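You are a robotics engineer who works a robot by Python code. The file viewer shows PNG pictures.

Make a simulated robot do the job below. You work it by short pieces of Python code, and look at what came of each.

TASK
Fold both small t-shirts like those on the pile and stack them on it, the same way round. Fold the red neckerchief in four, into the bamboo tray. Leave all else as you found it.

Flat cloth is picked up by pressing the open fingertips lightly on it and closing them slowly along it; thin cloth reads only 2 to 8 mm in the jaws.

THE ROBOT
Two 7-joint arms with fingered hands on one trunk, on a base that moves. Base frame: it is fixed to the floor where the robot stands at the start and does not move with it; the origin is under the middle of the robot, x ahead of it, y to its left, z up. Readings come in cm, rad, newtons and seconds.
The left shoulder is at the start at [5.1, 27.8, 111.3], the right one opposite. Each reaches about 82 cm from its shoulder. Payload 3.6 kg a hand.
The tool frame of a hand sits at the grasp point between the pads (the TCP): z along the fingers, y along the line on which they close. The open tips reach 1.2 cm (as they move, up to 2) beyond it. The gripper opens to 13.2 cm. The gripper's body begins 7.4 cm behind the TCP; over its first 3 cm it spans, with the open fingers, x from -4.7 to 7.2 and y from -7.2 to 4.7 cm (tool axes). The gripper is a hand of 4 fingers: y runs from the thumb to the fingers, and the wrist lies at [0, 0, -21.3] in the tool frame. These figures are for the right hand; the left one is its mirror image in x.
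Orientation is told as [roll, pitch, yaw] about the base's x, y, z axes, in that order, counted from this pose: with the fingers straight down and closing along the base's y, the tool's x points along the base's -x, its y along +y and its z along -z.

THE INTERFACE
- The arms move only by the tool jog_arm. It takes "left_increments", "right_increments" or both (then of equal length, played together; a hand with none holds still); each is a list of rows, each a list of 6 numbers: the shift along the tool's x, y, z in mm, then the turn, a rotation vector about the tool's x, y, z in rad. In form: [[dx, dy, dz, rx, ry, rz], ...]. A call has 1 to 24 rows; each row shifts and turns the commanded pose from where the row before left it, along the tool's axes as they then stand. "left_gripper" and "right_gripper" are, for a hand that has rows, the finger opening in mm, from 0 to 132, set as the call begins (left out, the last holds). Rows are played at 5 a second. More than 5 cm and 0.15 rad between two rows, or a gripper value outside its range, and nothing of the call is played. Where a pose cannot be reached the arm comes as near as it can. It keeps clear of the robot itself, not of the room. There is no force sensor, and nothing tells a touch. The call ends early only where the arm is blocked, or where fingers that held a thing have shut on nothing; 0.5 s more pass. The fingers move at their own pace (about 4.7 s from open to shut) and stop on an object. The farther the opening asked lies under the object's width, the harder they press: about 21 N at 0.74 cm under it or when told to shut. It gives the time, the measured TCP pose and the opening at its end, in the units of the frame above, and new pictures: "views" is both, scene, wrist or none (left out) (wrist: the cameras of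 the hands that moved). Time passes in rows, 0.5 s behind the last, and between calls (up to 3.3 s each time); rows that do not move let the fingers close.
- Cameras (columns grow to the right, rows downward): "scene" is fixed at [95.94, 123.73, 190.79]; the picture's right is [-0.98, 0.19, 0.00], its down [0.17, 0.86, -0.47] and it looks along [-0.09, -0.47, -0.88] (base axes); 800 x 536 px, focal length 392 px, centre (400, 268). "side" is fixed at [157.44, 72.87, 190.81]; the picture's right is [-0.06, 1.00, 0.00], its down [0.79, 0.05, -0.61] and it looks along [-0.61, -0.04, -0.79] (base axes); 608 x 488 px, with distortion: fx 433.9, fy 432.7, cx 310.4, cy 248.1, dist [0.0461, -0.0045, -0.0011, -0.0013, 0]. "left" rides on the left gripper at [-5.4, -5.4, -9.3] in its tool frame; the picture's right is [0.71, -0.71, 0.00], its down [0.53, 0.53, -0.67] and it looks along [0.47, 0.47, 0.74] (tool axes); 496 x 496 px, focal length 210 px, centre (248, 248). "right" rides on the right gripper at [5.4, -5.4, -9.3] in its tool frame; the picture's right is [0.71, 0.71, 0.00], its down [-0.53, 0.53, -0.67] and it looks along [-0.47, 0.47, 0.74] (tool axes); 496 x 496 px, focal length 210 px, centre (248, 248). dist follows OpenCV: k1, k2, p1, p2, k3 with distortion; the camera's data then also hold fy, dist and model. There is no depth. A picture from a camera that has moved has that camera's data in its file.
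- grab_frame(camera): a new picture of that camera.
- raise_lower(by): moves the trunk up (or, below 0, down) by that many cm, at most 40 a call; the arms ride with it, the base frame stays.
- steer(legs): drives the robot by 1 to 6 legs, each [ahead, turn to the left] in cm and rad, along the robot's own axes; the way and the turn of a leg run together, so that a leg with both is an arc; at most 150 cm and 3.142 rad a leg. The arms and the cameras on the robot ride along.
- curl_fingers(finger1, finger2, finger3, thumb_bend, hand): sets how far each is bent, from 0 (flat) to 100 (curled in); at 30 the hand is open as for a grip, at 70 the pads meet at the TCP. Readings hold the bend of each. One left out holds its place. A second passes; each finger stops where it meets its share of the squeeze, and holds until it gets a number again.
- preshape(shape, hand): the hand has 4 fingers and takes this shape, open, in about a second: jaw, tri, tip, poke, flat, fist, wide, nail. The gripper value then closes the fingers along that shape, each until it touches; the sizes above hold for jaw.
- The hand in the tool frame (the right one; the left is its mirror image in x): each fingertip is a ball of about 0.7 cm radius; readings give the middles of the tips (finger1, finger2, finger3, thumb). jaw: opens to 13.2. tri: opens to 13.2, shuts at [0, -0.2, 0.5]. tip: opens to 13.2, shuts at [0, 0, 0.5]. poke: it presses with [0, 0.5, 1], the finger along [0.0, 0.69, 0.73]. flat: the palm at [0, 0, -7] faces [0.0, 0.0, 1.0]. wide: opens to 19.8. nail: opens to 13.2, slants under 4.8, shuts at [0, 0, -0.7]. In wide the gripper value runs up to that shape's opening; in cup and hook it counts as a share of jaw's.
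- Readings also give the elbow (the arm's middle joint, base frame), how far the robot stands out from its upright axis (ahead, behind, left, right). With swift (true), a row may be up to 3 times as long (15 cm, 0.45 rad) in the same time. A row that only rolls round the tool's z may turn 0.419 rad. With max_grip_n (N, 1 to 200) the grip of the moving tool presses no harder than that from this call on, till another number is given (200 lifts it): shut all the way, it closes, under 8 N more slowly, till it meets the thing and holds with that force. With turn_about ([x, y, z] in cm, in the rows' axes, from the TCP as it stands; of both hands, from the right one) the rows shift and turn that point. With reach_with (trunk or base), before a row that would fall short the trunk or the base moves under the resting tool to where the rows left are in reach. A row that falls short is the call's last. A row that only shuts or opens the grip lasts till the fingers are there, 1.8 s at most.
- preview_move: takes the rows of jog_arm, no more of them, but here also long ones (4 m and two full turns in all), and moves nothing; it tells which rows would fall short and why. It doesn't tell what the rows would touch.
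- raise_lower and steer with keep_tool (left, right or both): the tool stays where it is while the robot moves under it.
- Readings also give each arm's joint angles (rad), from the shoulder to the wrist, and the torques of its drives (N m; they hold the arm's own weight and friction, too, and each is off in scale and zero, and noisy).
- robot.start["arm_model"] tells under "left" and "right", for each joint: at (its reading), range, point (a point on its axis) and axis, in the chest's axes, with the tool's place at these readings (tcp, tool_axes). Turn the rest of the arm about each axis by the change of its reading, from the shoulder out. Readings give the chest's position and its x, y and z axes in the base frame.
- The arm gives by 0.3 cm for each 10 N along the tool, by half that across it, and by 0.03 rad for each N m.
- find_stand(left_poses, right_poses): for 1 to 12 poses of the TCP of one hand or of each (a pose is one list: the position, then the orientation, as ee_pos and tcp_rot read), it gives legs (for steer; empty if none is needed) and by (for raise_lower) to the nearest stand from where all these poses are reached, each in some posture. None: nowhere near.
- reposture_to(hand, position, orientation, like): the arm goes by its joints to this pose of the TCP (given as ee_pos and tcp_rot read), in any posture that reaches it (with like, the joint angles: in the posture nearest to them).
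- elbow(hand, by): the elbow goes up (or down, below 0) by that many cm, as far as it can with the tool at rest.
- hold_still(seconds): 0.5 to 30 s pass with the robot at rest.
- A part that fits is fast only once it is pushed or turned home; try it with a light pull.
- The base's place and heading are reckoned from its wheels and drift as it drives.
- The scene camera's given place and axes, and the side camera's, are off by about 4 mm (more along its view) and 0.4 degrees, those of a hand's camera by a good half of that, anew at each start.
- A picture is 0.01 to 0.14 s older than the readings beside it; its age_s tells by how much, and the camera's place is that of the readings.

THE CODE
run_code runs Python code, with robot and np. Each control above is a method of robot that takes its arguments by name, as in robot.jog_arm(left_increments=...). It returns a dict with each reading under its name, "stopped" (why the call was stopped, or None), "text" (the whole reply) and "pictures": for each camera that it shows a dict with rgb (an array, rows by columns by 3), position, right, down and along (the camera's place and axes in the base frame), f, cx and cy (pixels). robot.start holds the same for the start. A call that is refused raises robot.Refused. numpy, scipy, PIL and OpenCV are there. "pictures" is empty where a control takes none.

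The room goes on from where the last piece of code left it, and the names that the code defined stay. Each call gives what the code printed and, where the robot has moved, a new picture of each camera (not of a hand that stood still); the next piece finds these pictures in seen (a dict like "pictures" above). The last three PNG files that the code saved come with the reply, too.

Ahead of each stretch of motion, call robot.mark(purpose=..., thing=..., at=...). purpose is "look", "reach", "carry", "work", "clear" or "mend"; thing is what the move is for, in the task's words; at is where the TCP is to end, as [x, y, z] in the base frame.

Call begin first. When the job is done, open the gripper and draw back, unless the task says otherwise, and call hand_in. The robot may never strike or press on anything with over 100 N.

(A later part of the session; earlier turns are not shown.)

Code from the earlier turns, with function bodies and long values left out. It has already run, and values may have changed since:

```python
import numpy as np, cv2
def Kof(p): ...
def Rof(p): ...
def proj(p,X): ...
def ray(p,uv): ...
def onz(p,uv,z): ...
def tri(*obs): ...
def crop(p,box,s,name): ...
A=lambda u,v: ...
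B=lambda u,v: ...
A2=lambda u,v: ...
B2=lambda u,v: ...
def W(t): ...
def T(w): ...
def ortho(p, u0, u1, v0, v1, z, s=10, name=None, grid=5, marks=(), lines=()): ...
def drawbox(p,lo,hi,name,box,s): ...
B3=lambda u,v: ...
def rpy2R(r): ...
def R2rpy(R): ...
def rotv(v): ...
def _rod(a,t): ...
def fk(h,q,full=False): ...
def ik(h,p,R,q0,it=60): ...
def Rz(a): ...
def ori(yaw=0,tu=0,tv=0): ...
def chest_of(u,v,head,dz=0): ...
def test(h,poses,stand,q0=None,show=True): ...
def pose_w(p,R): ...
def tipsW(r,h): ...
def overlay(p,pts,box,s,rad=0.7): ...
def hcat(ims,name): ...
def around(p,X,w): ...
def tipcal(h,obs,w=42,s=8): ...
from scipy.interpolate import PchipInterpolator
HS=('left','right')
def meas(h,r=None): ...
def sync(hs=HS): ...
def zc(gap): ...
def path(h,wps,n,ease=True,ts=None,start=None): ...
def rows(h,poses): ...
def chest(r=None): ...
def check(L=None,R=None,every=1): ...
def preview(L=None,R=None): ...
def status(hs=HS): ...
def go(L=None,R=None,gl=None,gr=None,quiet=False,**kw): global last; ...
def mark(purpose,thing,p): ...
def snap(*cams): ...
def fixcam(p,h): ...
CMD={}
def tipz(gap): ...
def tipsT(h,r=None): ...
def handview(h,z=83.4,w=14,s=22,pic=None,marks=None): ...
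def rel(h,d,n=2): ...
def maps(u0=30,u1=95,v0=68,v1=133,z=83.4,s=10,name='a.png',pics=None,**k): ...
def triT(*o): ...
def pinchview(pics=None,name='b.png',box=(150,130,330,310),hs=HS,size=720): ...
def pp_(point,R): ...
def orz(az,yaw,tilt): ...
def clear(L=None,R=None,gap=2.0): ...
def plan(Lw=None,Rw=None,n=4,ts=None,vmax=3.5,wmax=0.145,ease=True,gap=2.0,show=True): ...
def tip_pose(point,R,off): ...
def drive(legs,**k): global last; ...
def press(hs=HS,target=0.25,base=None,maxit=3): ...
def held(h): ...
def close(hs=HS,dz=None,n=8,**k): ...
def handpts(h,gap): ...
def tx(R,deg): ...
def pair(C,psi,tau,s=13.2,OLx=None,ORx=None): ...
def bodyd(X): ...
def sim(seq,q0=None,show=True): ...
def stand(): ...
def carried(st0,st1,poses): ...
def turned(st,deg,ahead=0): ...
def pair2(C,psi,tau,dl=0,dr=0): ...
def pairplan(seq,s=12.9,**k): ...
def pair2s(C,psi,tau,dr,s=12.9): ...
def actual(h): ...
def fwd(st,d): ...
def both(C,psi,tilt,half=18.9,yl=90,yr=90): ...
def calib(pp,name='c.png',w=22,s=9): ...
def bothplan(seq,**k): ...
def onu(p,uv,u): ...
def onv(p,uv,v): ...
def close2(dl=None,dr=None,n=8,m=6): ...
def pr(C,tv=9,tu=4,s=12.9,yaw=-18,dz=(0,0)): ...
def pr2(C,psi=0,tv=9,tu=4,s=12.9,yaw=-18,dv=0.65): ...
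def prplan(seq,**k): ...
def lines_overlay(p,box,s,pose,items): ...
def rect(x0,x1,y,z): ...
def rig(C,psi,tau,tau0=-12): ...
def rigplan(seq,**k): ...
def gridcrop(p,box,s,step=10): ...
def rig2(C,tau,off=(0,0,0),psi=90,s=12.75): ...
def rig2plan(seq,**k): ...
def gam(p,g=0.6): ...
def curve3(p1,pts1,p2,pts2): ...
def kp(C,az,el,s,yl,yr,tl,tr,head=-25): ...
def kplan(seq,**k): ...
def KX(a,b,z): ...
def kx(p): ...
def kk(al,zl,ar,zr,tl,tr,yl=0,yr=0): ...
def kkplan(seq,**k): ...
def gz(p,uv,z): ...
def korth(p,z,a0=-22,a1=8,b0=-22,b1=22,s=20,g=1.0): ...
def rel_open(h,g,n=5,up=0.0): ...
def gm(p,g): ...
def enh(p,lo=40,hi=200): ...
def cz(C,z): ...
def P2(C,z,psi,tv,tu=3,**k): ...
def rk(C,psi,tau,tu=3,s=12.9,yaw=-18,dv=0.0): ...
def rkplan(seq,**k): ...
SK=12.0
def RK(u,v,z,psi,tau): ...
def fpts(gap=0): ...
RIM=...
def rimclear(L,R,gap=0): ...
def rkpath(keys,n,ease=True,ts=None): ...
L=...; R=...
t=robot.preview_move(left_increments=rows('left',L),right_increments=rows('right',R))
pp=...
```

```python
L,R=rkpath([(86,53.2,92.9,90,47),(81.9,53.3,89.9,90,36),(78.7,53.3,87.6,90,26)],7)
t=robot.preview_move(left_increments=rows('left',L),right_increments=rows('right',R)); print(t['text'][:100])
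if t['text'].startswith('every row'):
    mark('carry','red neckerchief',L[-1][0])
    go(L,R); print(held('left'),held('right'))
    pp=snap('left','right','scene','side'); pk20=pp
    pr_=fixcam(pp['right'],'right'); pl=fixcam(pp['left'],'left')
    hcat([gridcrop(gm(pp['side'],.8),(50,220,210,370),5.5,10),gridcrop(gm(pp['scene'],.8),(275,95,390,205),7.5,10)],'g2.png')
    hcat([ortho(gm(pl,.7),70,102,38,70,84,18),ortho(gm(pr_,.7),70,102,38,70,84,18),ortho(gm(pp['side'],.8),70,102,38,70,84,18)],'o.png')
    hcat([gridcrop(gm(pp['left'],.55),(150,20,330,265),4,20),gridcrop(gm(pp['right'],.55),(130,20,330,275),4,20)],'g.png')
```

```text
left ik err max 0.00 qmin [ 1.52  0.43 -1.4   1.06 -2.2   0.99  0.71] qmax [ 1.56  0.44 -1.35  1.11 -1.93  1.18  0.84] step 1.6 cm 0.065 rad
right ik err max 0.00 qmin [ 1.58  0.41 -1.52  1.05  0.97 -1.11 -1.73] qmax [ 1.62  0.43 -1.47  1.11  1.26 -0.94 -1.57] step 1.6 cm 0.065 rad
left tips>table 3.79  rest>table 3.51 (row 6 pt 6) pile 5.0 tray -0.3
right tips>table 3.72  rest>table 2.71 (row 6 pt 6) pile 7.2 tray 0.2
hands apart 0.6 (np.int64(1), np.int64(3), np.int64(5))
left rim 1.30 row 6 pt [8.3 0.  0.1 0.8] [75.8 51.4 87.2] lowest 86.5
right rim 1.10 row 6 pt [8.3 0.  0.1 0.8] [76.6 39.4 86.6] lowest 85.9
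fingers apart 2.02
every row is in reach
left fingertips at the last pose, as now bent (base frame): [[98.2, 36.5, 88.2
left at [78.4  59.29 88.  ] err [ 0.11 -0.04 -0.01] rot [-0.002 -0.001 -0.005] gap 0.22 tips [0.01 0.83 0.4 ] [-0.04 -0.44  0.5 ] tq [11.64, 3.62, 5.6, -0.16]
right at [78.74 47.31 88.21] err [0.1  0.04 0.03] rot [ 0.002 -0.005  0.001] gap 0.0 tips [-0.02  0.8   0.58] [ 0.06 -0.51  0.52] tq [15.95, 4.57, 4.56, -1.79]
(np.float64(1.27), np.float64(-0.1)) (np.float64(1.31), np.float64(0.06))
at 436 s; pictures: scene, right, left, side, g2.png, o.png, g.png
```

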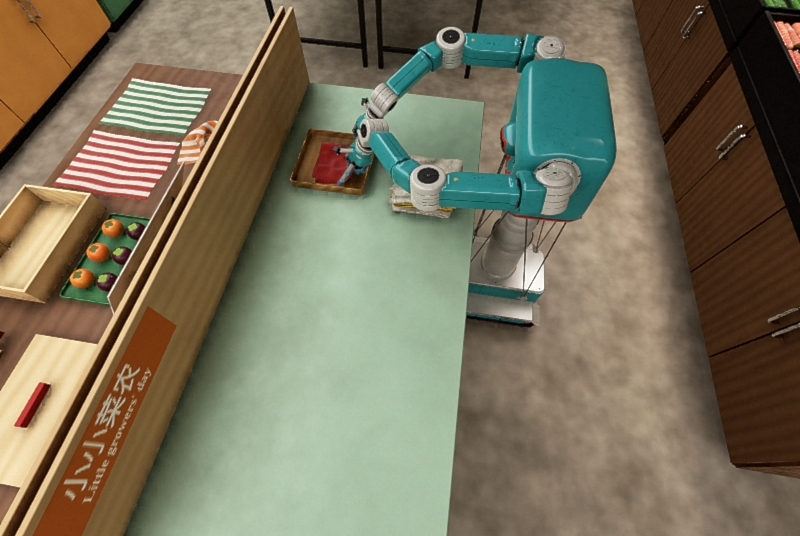

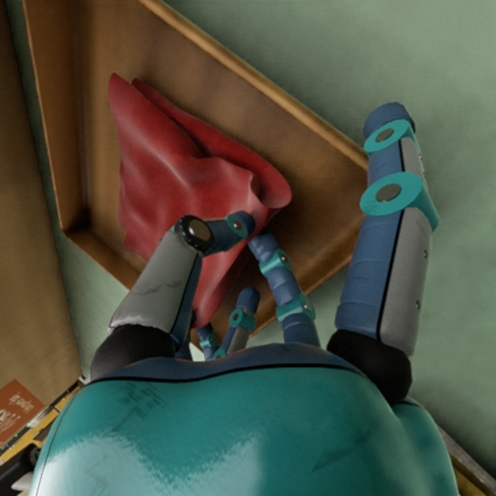

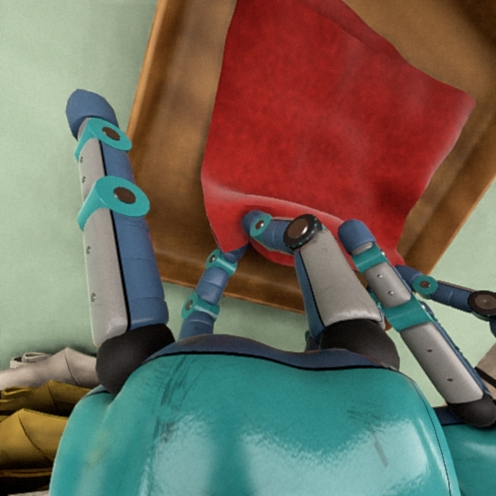

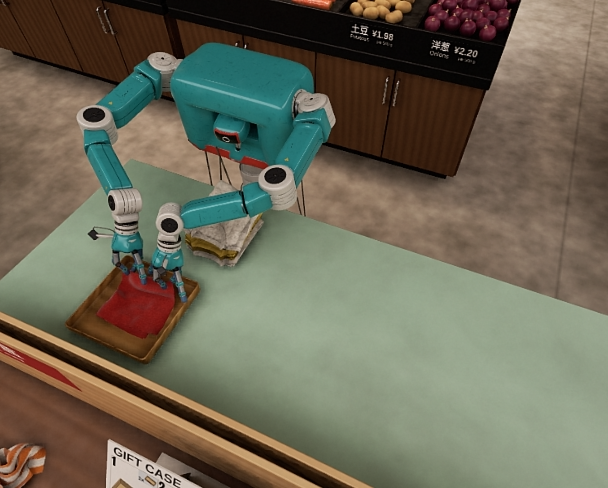

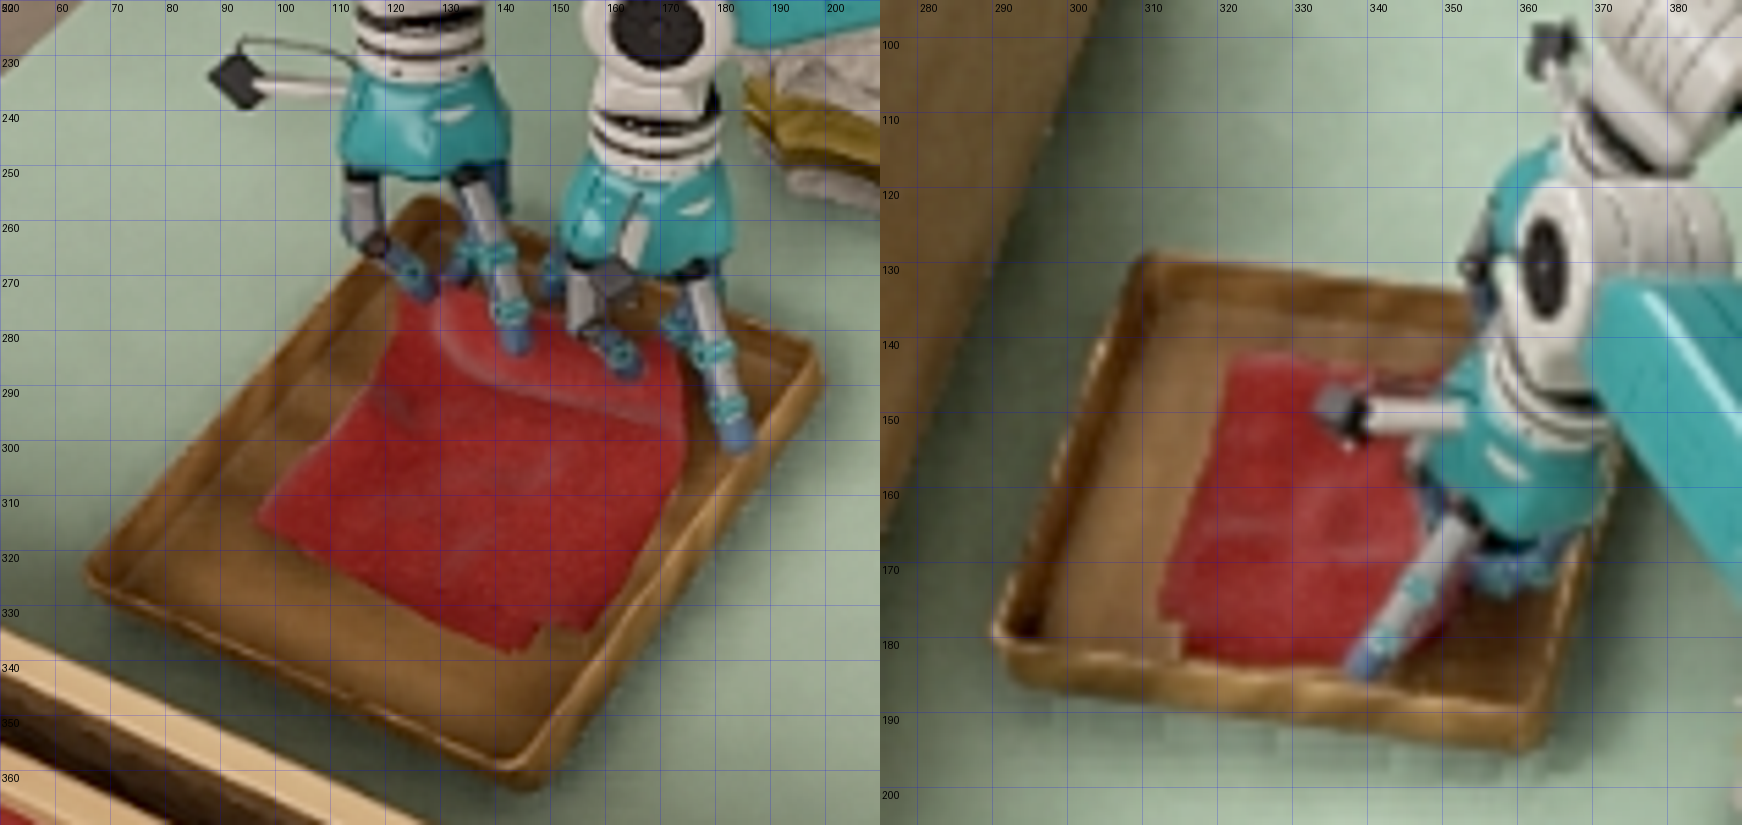

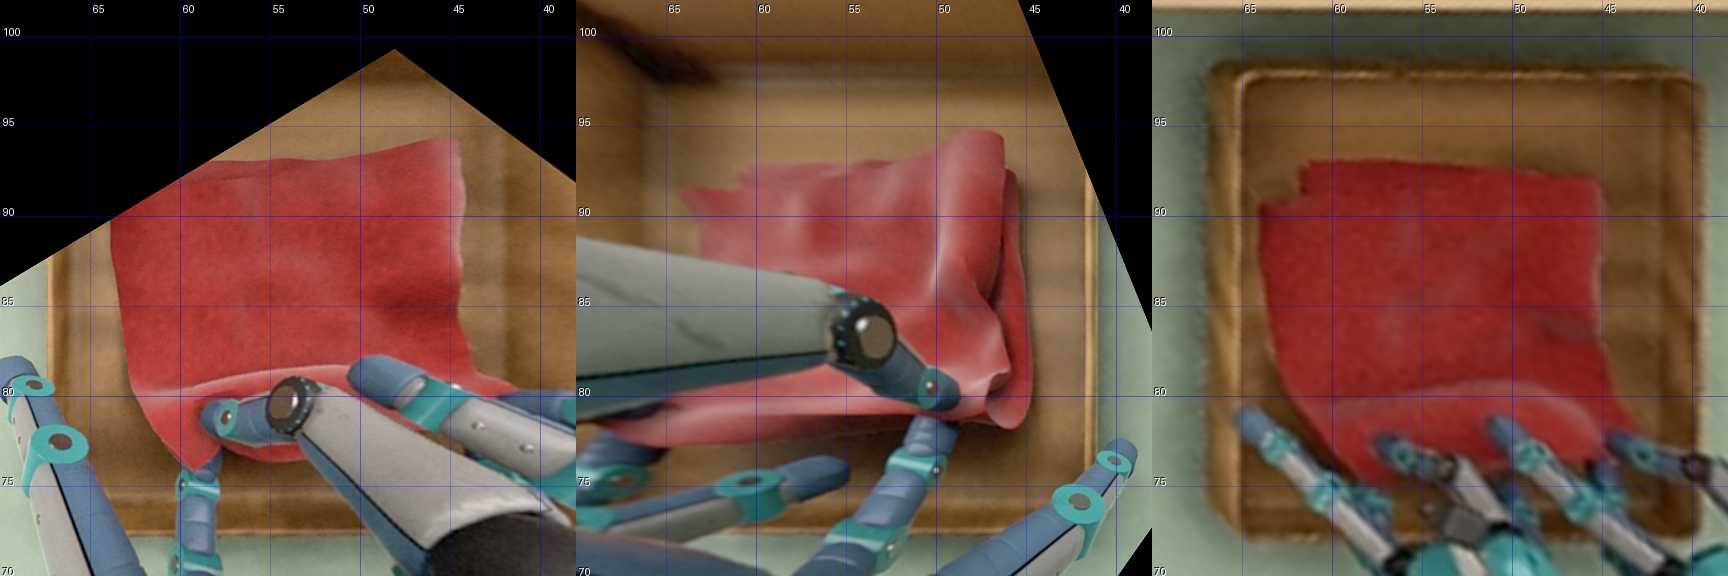

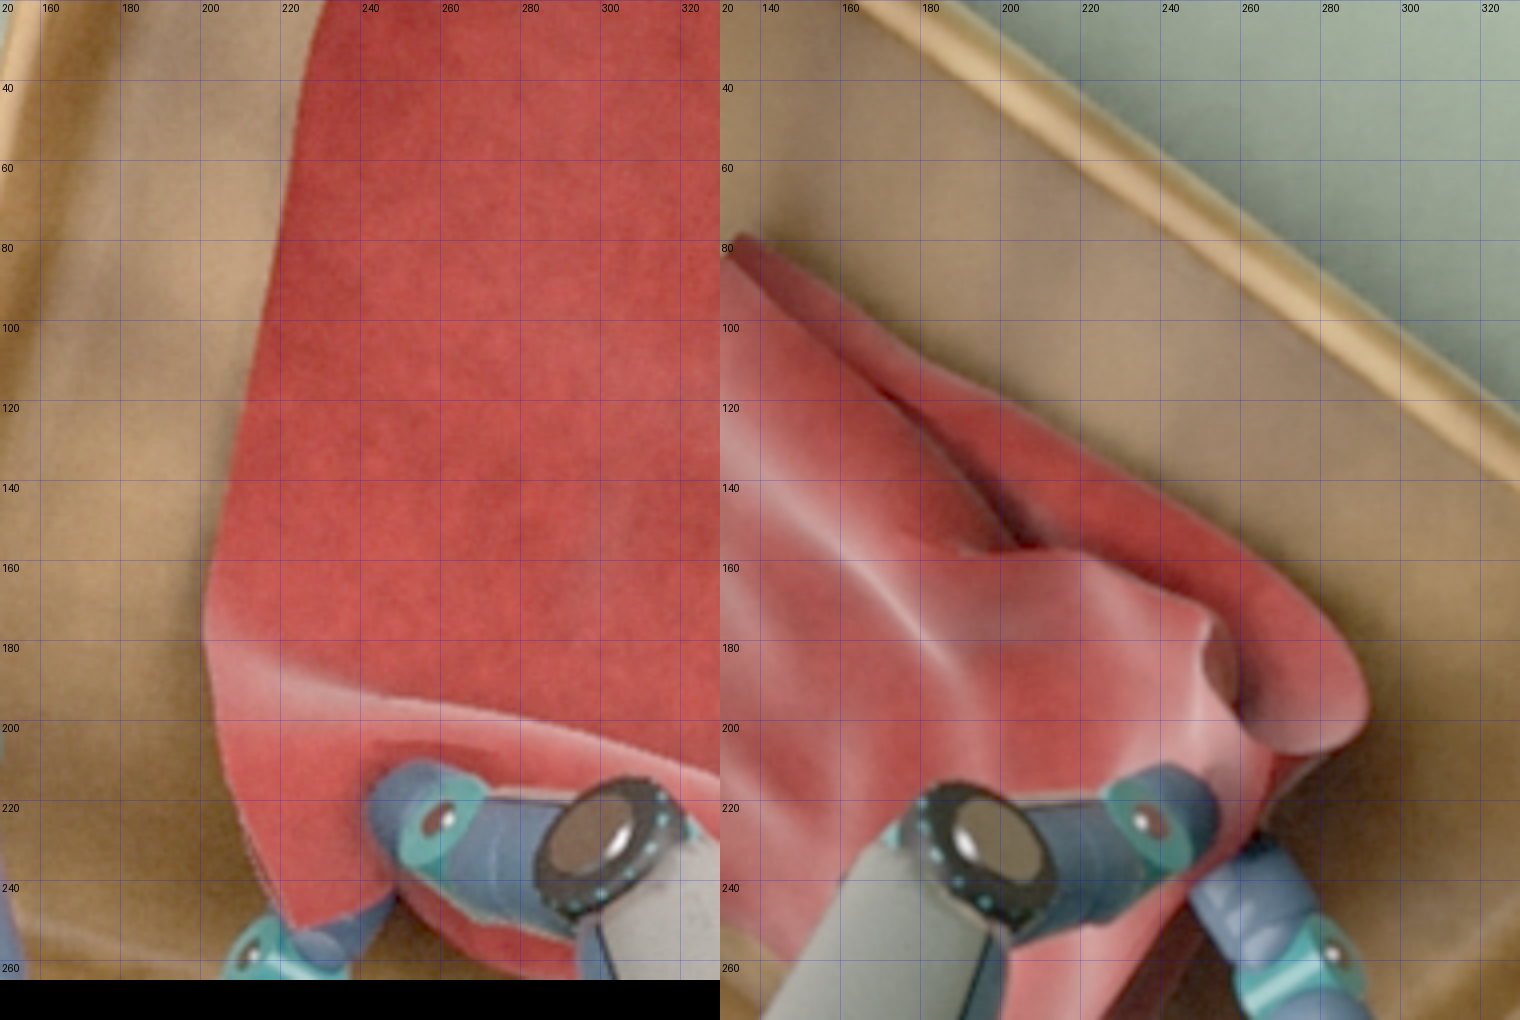

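```python
keys=[(78.7,53.3,87.6,90,26),(82,53.3,91,90,37),(87.5,53.3,97,90,54),(91.5,53.3,100.2,90,67),(94.4,53.3,99.7,90,71),(93.2,53.2,98.2,90,67),(90.2,53.2,96.2,89.5,59),(86.2,53.2,92.9,87,47),(82.6,53.1,89.9,84,36)]
L,R=rkpath(keys,24,ts=[2.6,6.2,9.0,11.4,13.2,15.5,18.4,21.4])
for p_ in L: print(p_[0].round(1),end=' ')
t=robot.preview_move(left_increments=rows('left',L),right_increments=rows('right',R)); print(t['text'][:100])
if t['text'].startswith('every row'):
    mark('mend','red neckerchief',L[-1][0])
    go(L,R); print(held('left'),held('right'))
    pp=snap('left','right','scene','side'); pk21=pp
    pr_=fixcam(pp['right'],'right'); pl=fixcam(pp['left'],'left')
    hcat([gridcrop(gm(pp['side'],.8),(50,220,210,370),5.5,10),gridcrop(gm(pp['scene'],.8),(275,95,390,205),7.5,10)],'g2.png')
    hcat([ortho(gm(pl,.7),70,102,38,70,84,18),ortho(gm(pr_,.7),70,102,38,70,84,18),ortho(gm(pp['side'],.8),70,102,38,70,84,18)],'o.png')
    hcat([gridcrop(gm(pp['left'],.55),(150,20,330,265),4,20),gridcrop(gm(pp['right'],.55),(130,20,330,275),4,20)],'g.png')
```

```text
left ik err max 0.01 qmin [ 1.53  0.28 -1.45  0.69 -2.64  0.66  0.6 ] qmax [ 1.6   0.46 -1.36  1.13 -1.95  1.16  1.06] step 2.3 cm 0.097 rad
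right ik err max 0.02 qmin [ 1.58  0.25 -1.57  0.67  0.51 -1.1  -1.71] qmax [ 1.66  0.44 -1.46  1.12  1.22 -0.66 -1.34] step 2.3 cm 0.097 rad
left tips>table 4.36  rest>table 4.02 (row 0 pt 6) pile 5.4 tray 0.2
right tips>table 4.30  rest>table 3.24 (row 0 pt 6) pile 7.5 tray 0.5
hands apart 0.6 (np.int64(7), np.int64(4), np.int64(2))
left rim 1.87 row 0 pt [ 0.   3.6 -2.6  1. ] [74.7 60.6 89.3] lowest 87.0
right rim 1.24 row 0 pt [8.3 0.  0.1 0.8] [77.2 39.4 87.1] lowest 86.4
fingers apart 2.02
[78.9 59.3 88.6] [79.6 59.3 89.3] [80.5 59.3 90.2] [81.5 59.3 91.3] [82.7 59.3 92.6] [84.1 59.3 94.2] [85.6 59.3 95.9] [87.1 59.3 97.4] [88.7 59.3 98.9] [ 90.2  59.3 100.1] [ 91.8  59.3 100.2] [93.4 59.3 99.9] [93.7 59.3 99.5] [92.9 59.2 98.5] [91.7 59.2 97.6] [90.3 59.2 96.7] [88.9 59.2 95.7] [87.7 59.2 94.6] [86.5 59.2 93.6] [85.5 59.2 92.7] [84.6 59.2 91.9] [83.9 59.2 91.3] [83.3 59.2 90.7] [82.8 59.1 90.2] every row is in reach
left fingertips at the last pose, as now bent (base frame): [[102.8, 34.3, 90.
left at [82.87 59.13 90.18] err [ 0.11 -0.01 -0.05] rot [ 0.001 -0.003  0.   ] gap 0.22 tips [0.01 0.83 0.4 ] [-0.04 -0.44  0.5 ] tq [12.45, 3.75, 5.26, 0.07]
right at [81.84 47.13 90.5 ] err [0.04 0.01 0.04] rot [ 0.001 -0.001  0.006] gap 0.0 tips [-0.02  0.8   0.58] [ 0.06 -0.51  0.52] tq [16.47, 5.25, 4.22, -2.59]
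(np.float64(1.27), np.float64(-0.1)) (np.float64(1.31), np.float64(0.06))
at 443 s; pictures: scene, right, left, side, g2.png, o.png, g.png
```

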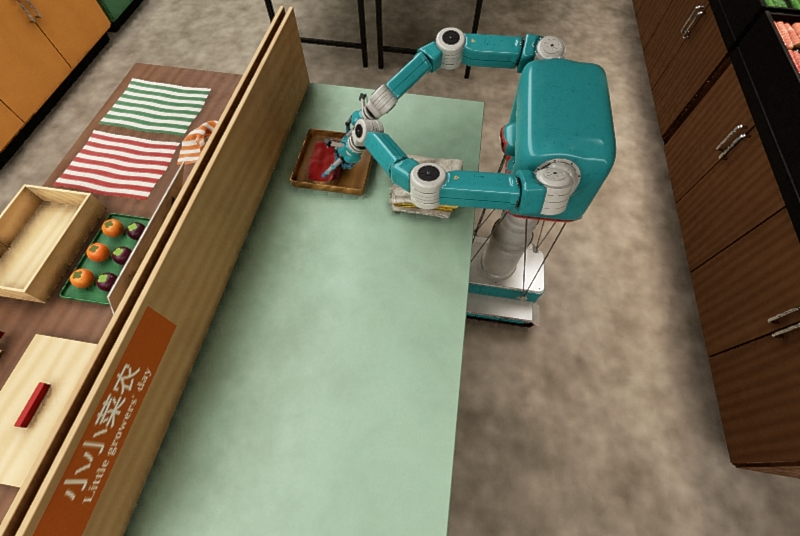

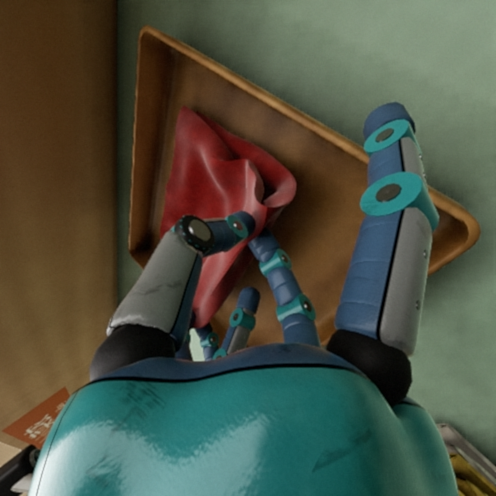

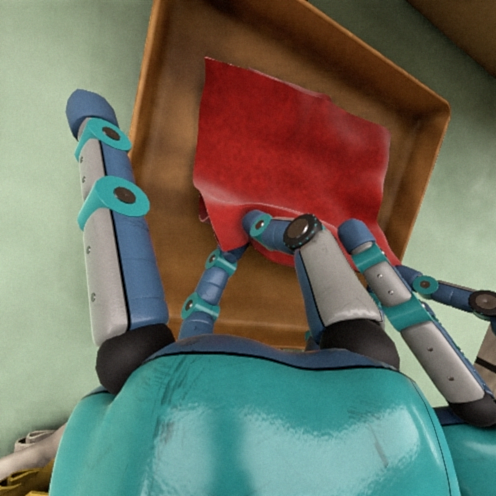

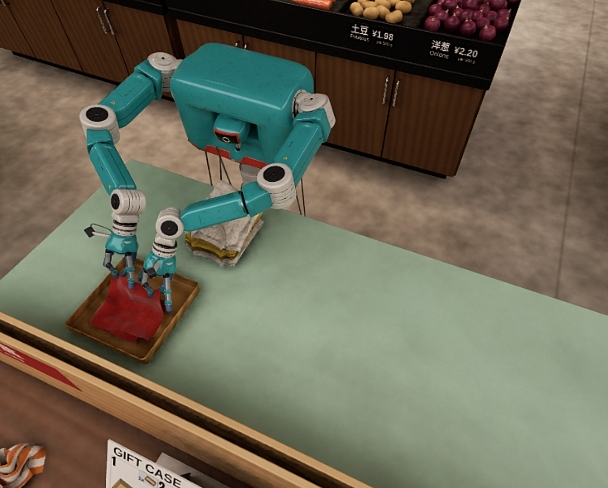

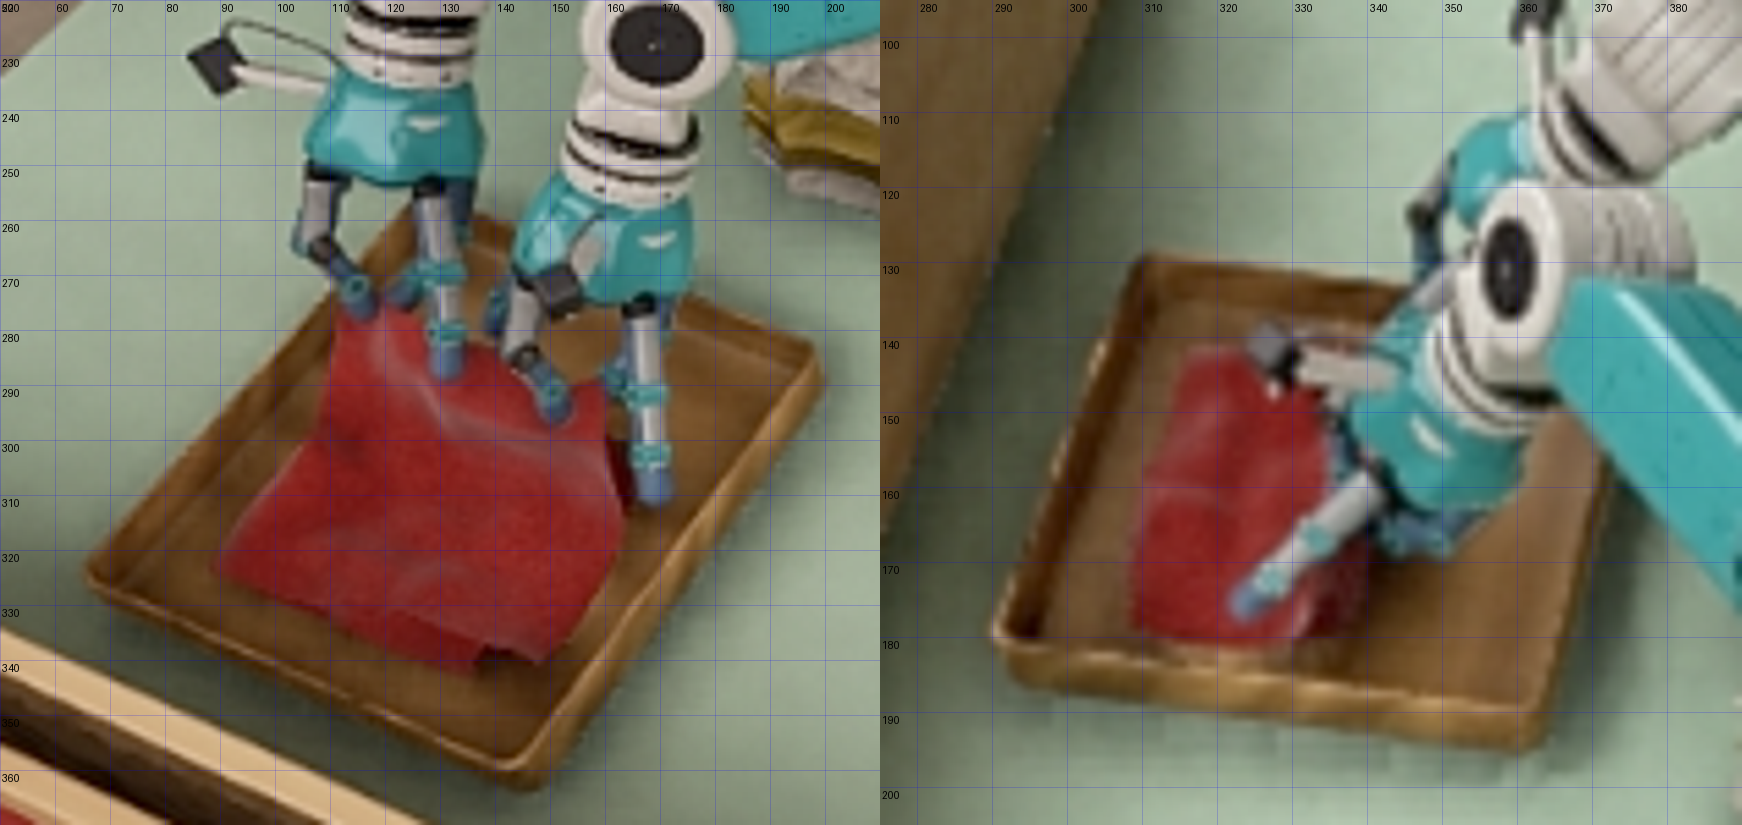

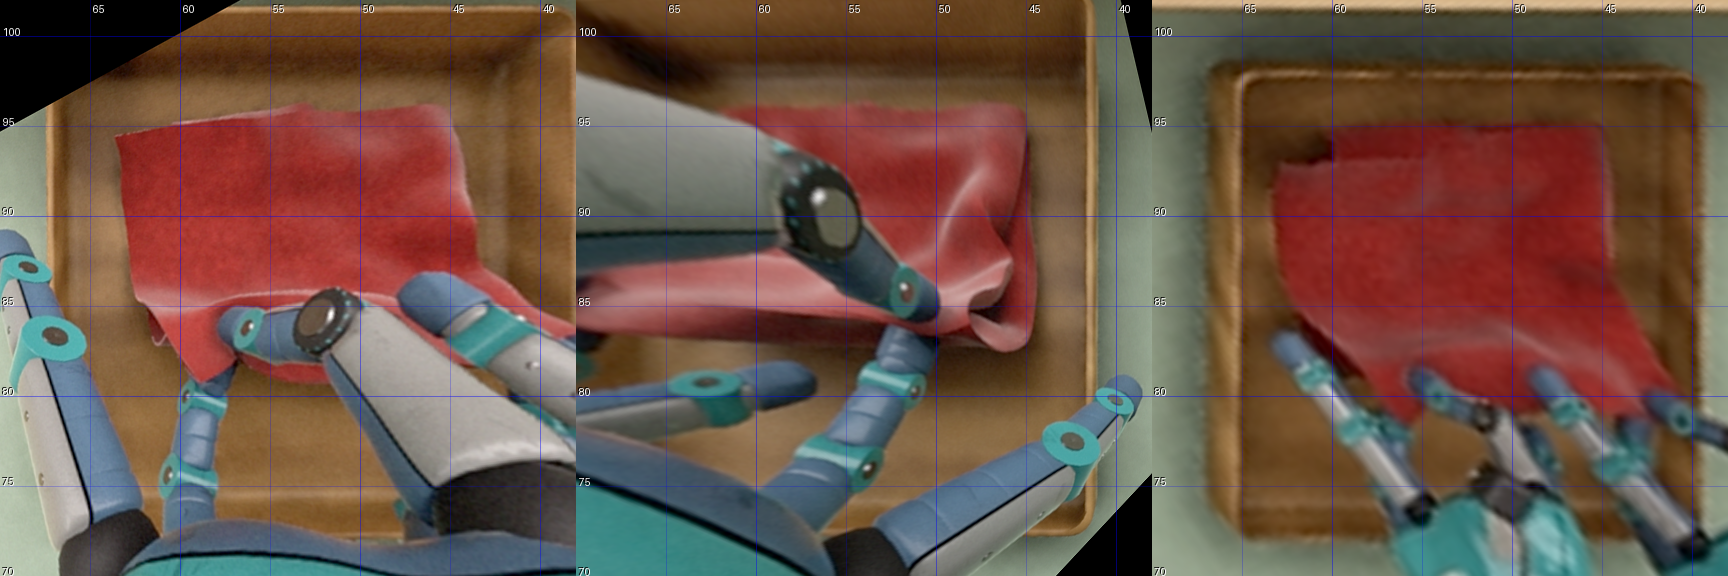

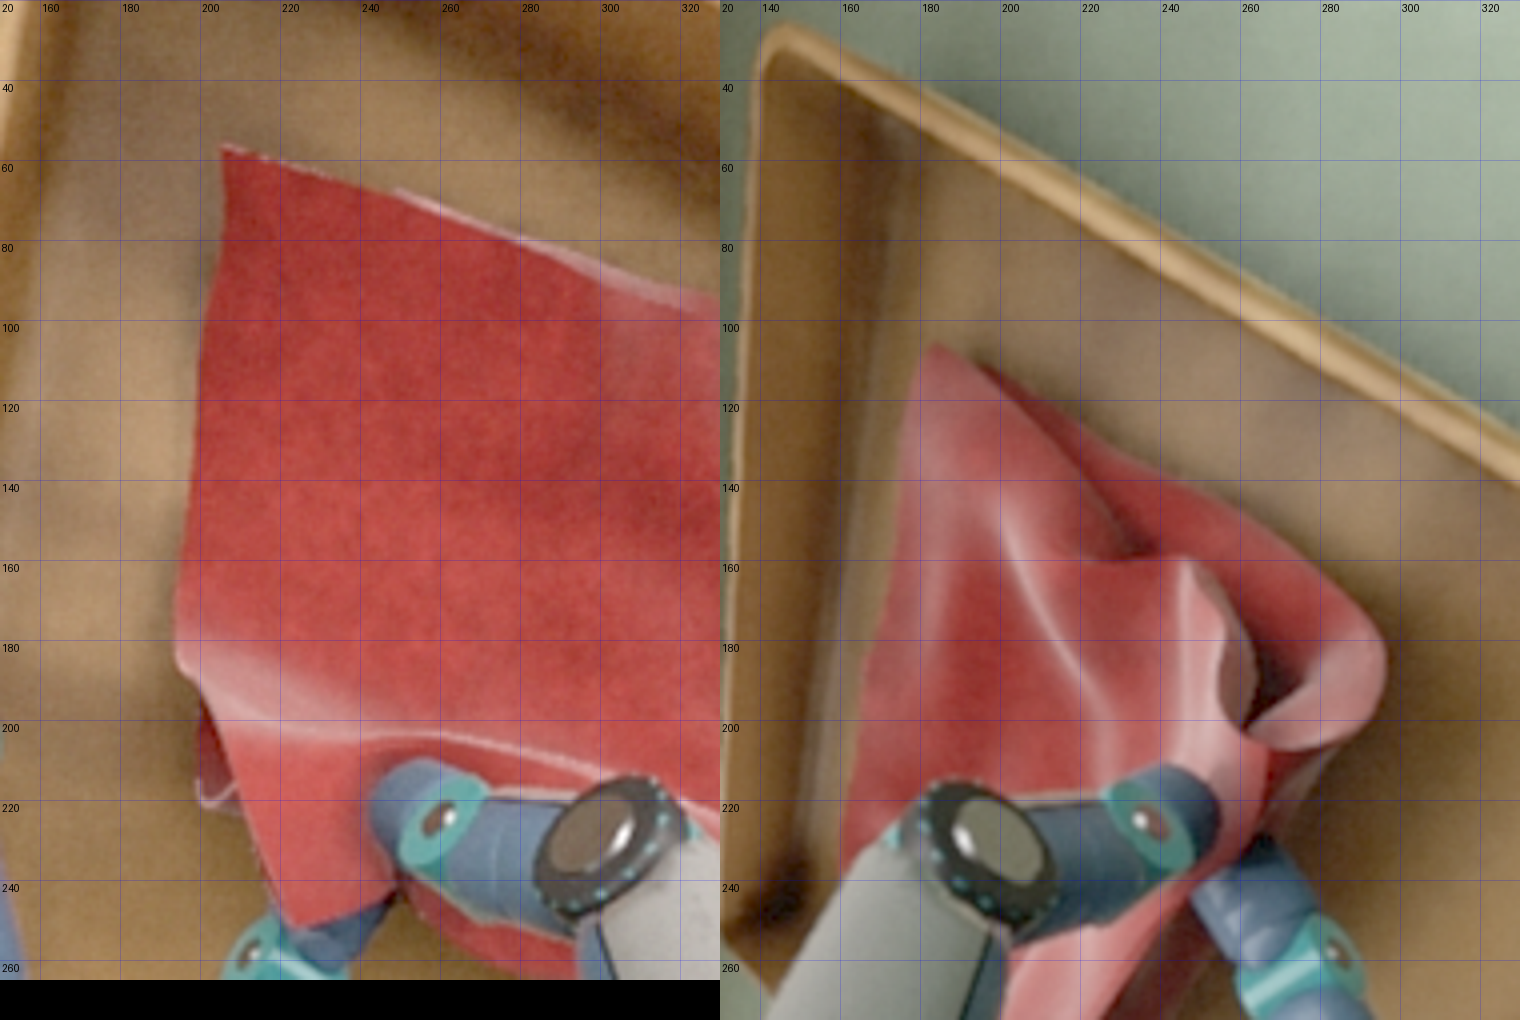

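```python
L,R=rkpath([(82.6,53.1,89.9,84,36),(80.6,53.1,88.6,85,30),(79.0,53.1,87.6,86,25)],4)
t=robot.preview_move(left_increments=rows('left',L),right_increments=rows('right',R)); print(t['text'][:100])
if t['text'].startswith('every row'):
    mark('carry','red neckerchief',L[-1][0])
    go(L,R); print(held('left'),held('right'))
    pp=snap('left','right','scene','side'); pk22=pp
    pr_=fixcam(pp['right'],'right'); pl=fixcam(pp['left'],'left')
    hcat([gridcrop(gm(pp['side'],.8),(50,220,210,370),5.5,10),gridcrop(gm(pp['scene'],.8),(275,95,390,205),7.5,10)],'g2.png')
    hcat([ortho(gm(pl,.7),70,102,38,70,84,18),ortho(gm(pr_,.7),70,102,38,70,84,18),ortho(gm(pp['side'],.8),70,102,38,70,84,18)],'o.png')
```

```text
left ik err max 0.00 qmin [ 1.53  0.42 -1.37  1.03 -1.97  1.04  0.58] qmax [ 1.54  0.43 -1.35  1.04 -1.86  1.15  0.6 ] step 1.3 cm 0.059 rad
right ik err max 0.00 qmin [ 1.58  0.4  -1.48  1.07  1.11 -1.16 -1.68] qmax [ 1.6   0.4  -1.44  1.08  1.25 -1.11 -1.57] step 1.2 cm 0.059 rad
left tips>table 3.80  rest>table 3.56 (row 3 pt 6) pile 6.0 tray -0.2
right tips>table 3.72  rest>table 2.74 (row 3 pt 6) pile 7.1 tray 0.2
hands apart 0.6 (np.int64(2), np.int64(3), np.int64(5))
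left rim 1.30 row 3 pt [-8.3  0.   0.1  0.8] [82.1 66.8 88.6] lowest 86.5
right rim 1.12 row 3 pt [8.3 0.  0.1 0.8] [75.9 39.4 86.6] lowest 85.9
fingers apart 2.02
every row is in reach
left fingertips at the last pose, as now bent (base frame): [[99.3, 35.7, 88.2
left at [79.06 59.09 88.05] err [ 0.04 -0.05  0.03] rot [ 0.003 -0.002 -0.001] gap 0.22 tips [0.01 0.83 0.4 ] [-0.04 -0.44  0.5 ] tq [11.52, 4.15, 5.01, 0.04]
right at [78.52 47.1  88.23] err [0.   0.01 0.05] rot [ 0.002 -0.004  0.003] gap 0.0 tips [0.04 0.94 0.64] [ 0.02 -0.44  0.58] tq [16.83, 5.49, 4.64, -1.6]
(np.float64(1.27), np.float64(-0.1)) (np.float64(1.38), np.float64(0.06))
at 448 s; pictures: scene, right, left, side, g2.png, o.png
```

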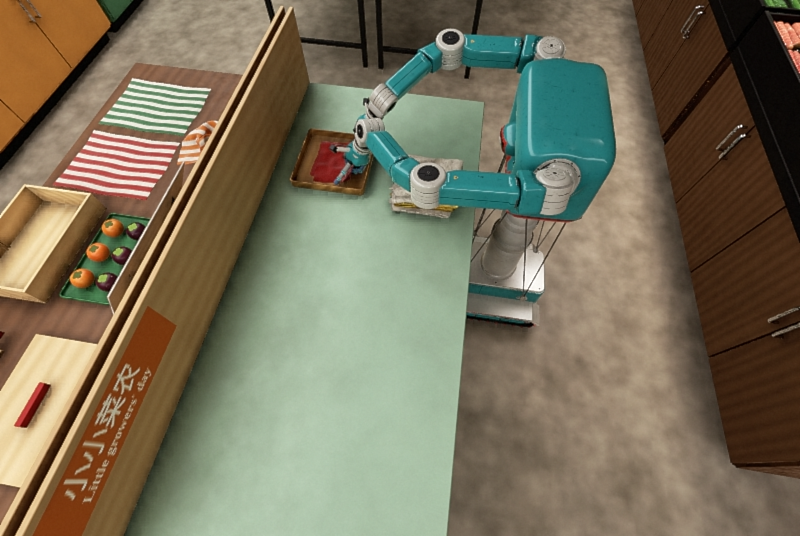

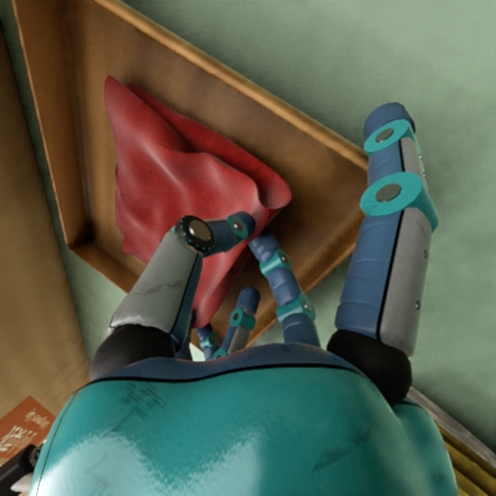

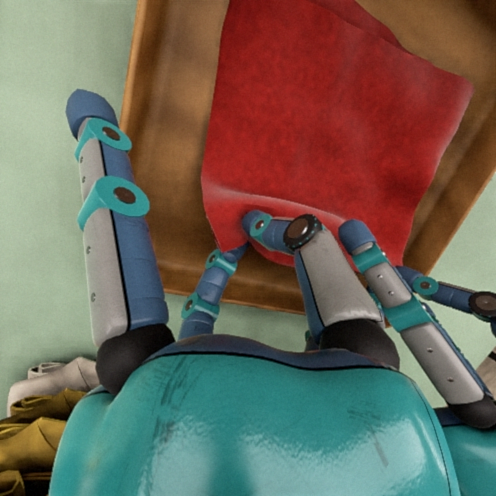

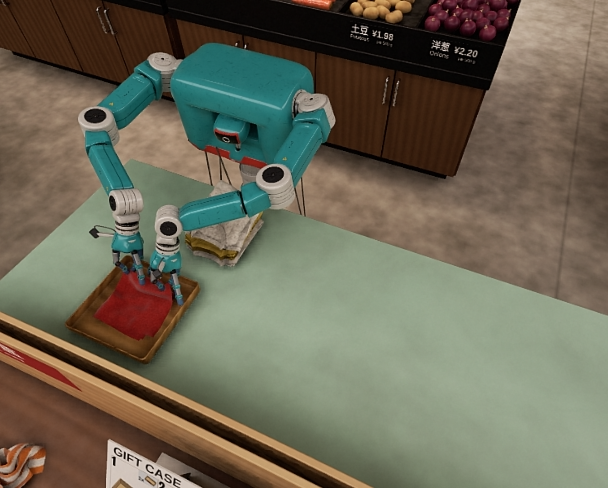

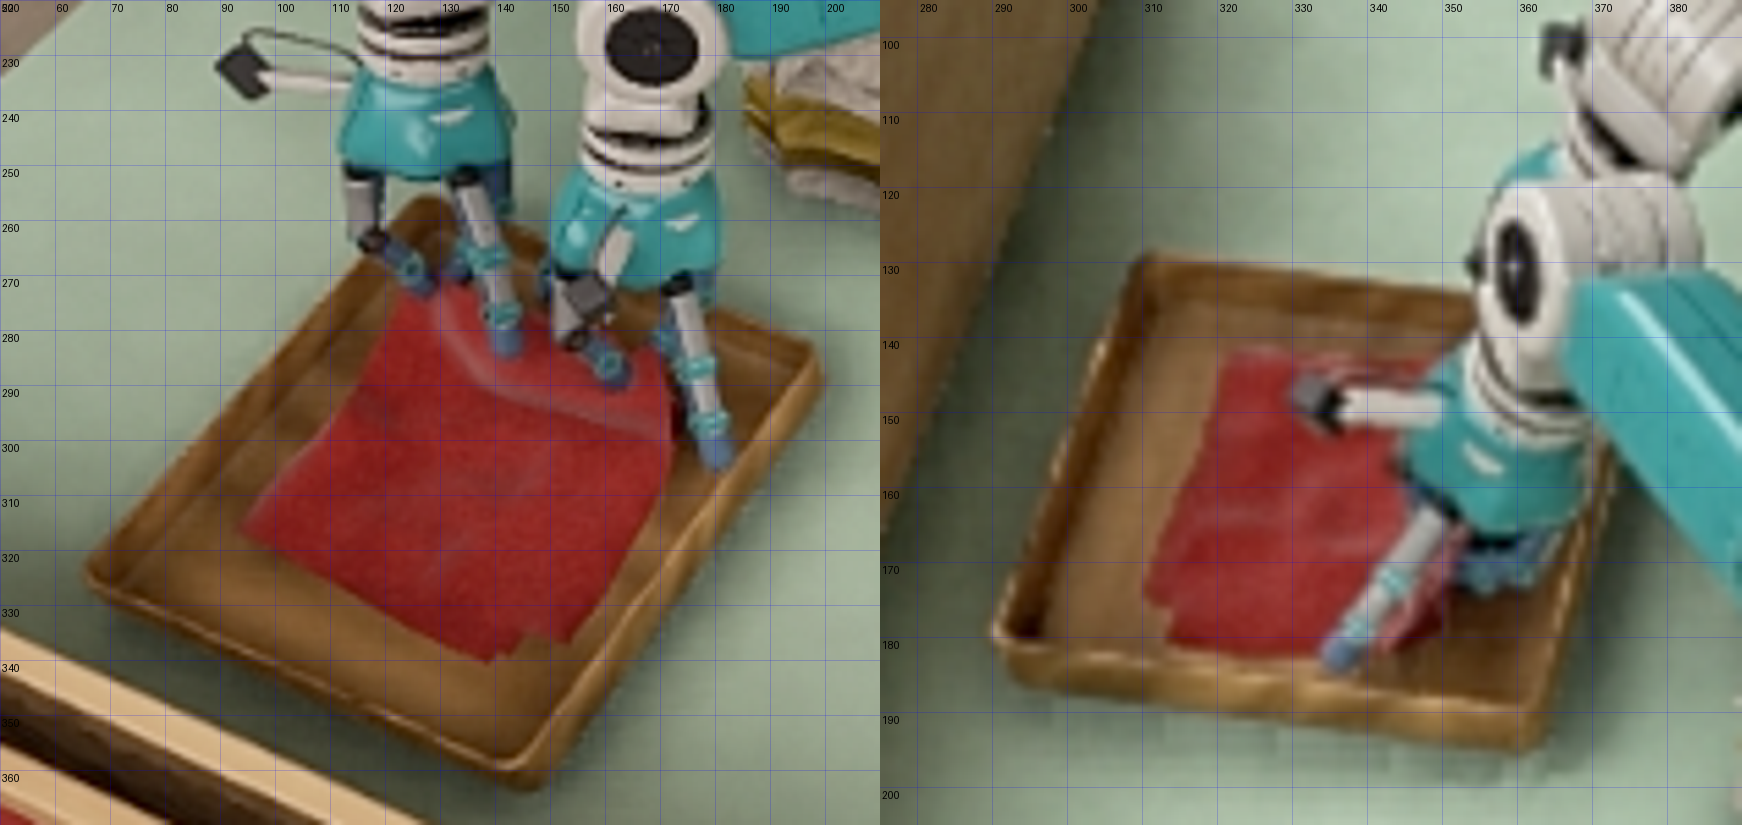

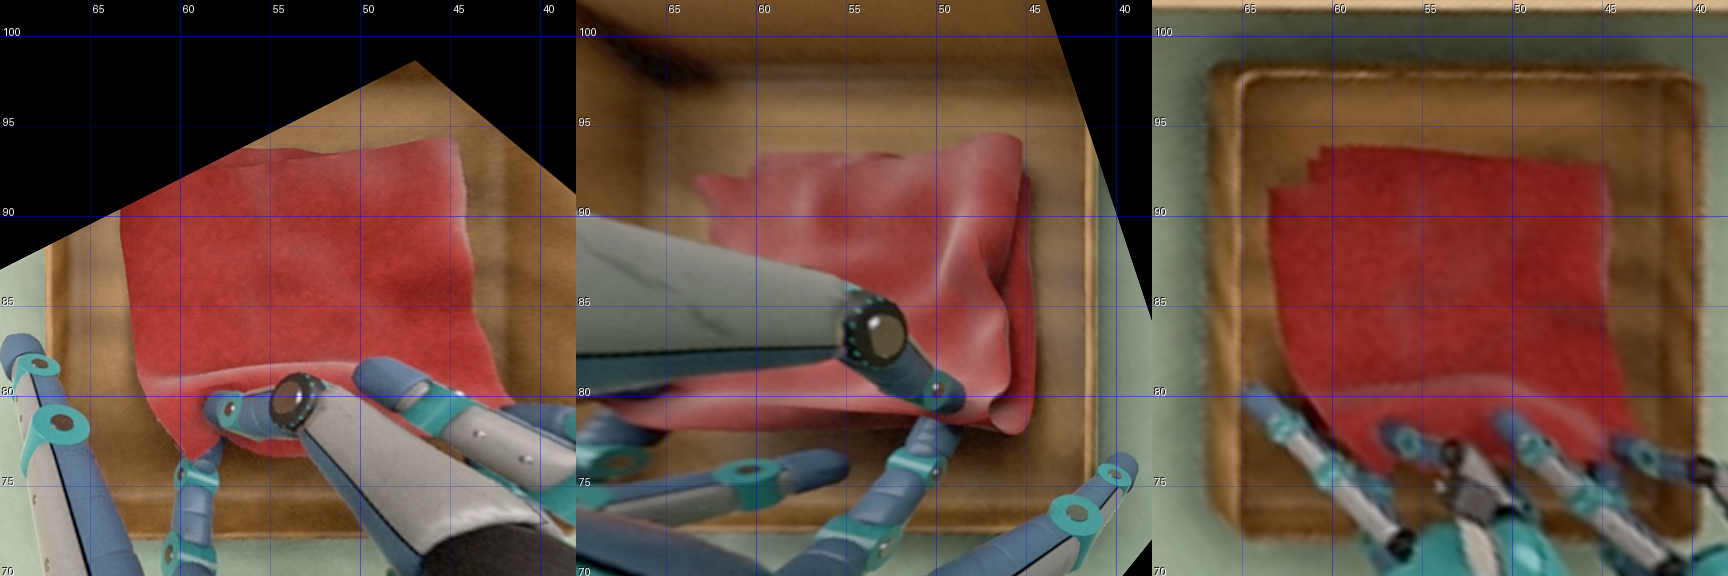

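```python
def opn(h,n=5):
    p,Rm=CMD[h]; d=-Rm[:,1]*0.7+np.array([0,0.3 if h=='left' else -0.3,0.3])
    return [(p+d*min(1,(i+1)/(n-1)),Rm) for i in range(n)]
L,R=opn('left'),opn('right')
rimclear(L[-1:],R[-1:],2.8); rimclear(L[1:2],R[1:2],1.6)
mark('clear','red neckerchief',L[-1][0])
go(L,R,gl=28,gr=28)
pp=snap('left','right','scene','side'); pk23=pp
pr_=fixcam(pp['right'],'right'); pl=fixcam(pp['left'],'left')
hcat([gridcrop(gm(pp['side'],.8),(50,220,210,370),5.5,10),gridcrop(gm(pp['scene'],.8),(275,95,390,205),7.5,10)],'g2.png')
hcat([ortho(gm(pl,.7),70,102,38,70,84,18),ortho(gm(pr_,.7),70,102,38,70,84,18),ortho(gm(pp['side'],.8),70,102,38,70,84,18)],'o.png')
```

```text
left rim 1.98 row 0 pt [ 0.   4.2 -2.6  1. ] [75.  60.9 89.3] lowest 86.6
right rim 1.88 row 0 pt [ 0.   3.5 -1.6  0.9] [75.5 47.8 88.8] lowest 86.8
fingers apart 1.30
left rim 1.72 row 0 pt [ 8.8  0.  -0.3  0.8] [75.9 51.  87.9] lowest 86.6
right rim 1.71 row 0 pt [ 0.   4.  -2.6  1. ] [74.4 48.2 89.2] lowest 86.4
fingers apart 1.54
left at [79.69 59.21 88.6 ] err [0.08 0.03 0.  ] rot [ 0.003 -0.002 -0.001] gap 2.88 tips [0.05 2.06 0.54] [-0.06 -2.1   0.54] tq [12.53, 3.75, 5.49, 0.9]
right at [79.18 46.48 88.73] err [ 0.07 -0.05 -0.03] rot [ 0.002 -0.004  0.003] gap 2.84 tips [0.06 2.07 0.58] [ 0.06 -2.06  0.48] tq [17.06, 3.4, 5.19, -1.43]
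at 449 s; pictures: scene, right, left, side, g2.png, o.png
```

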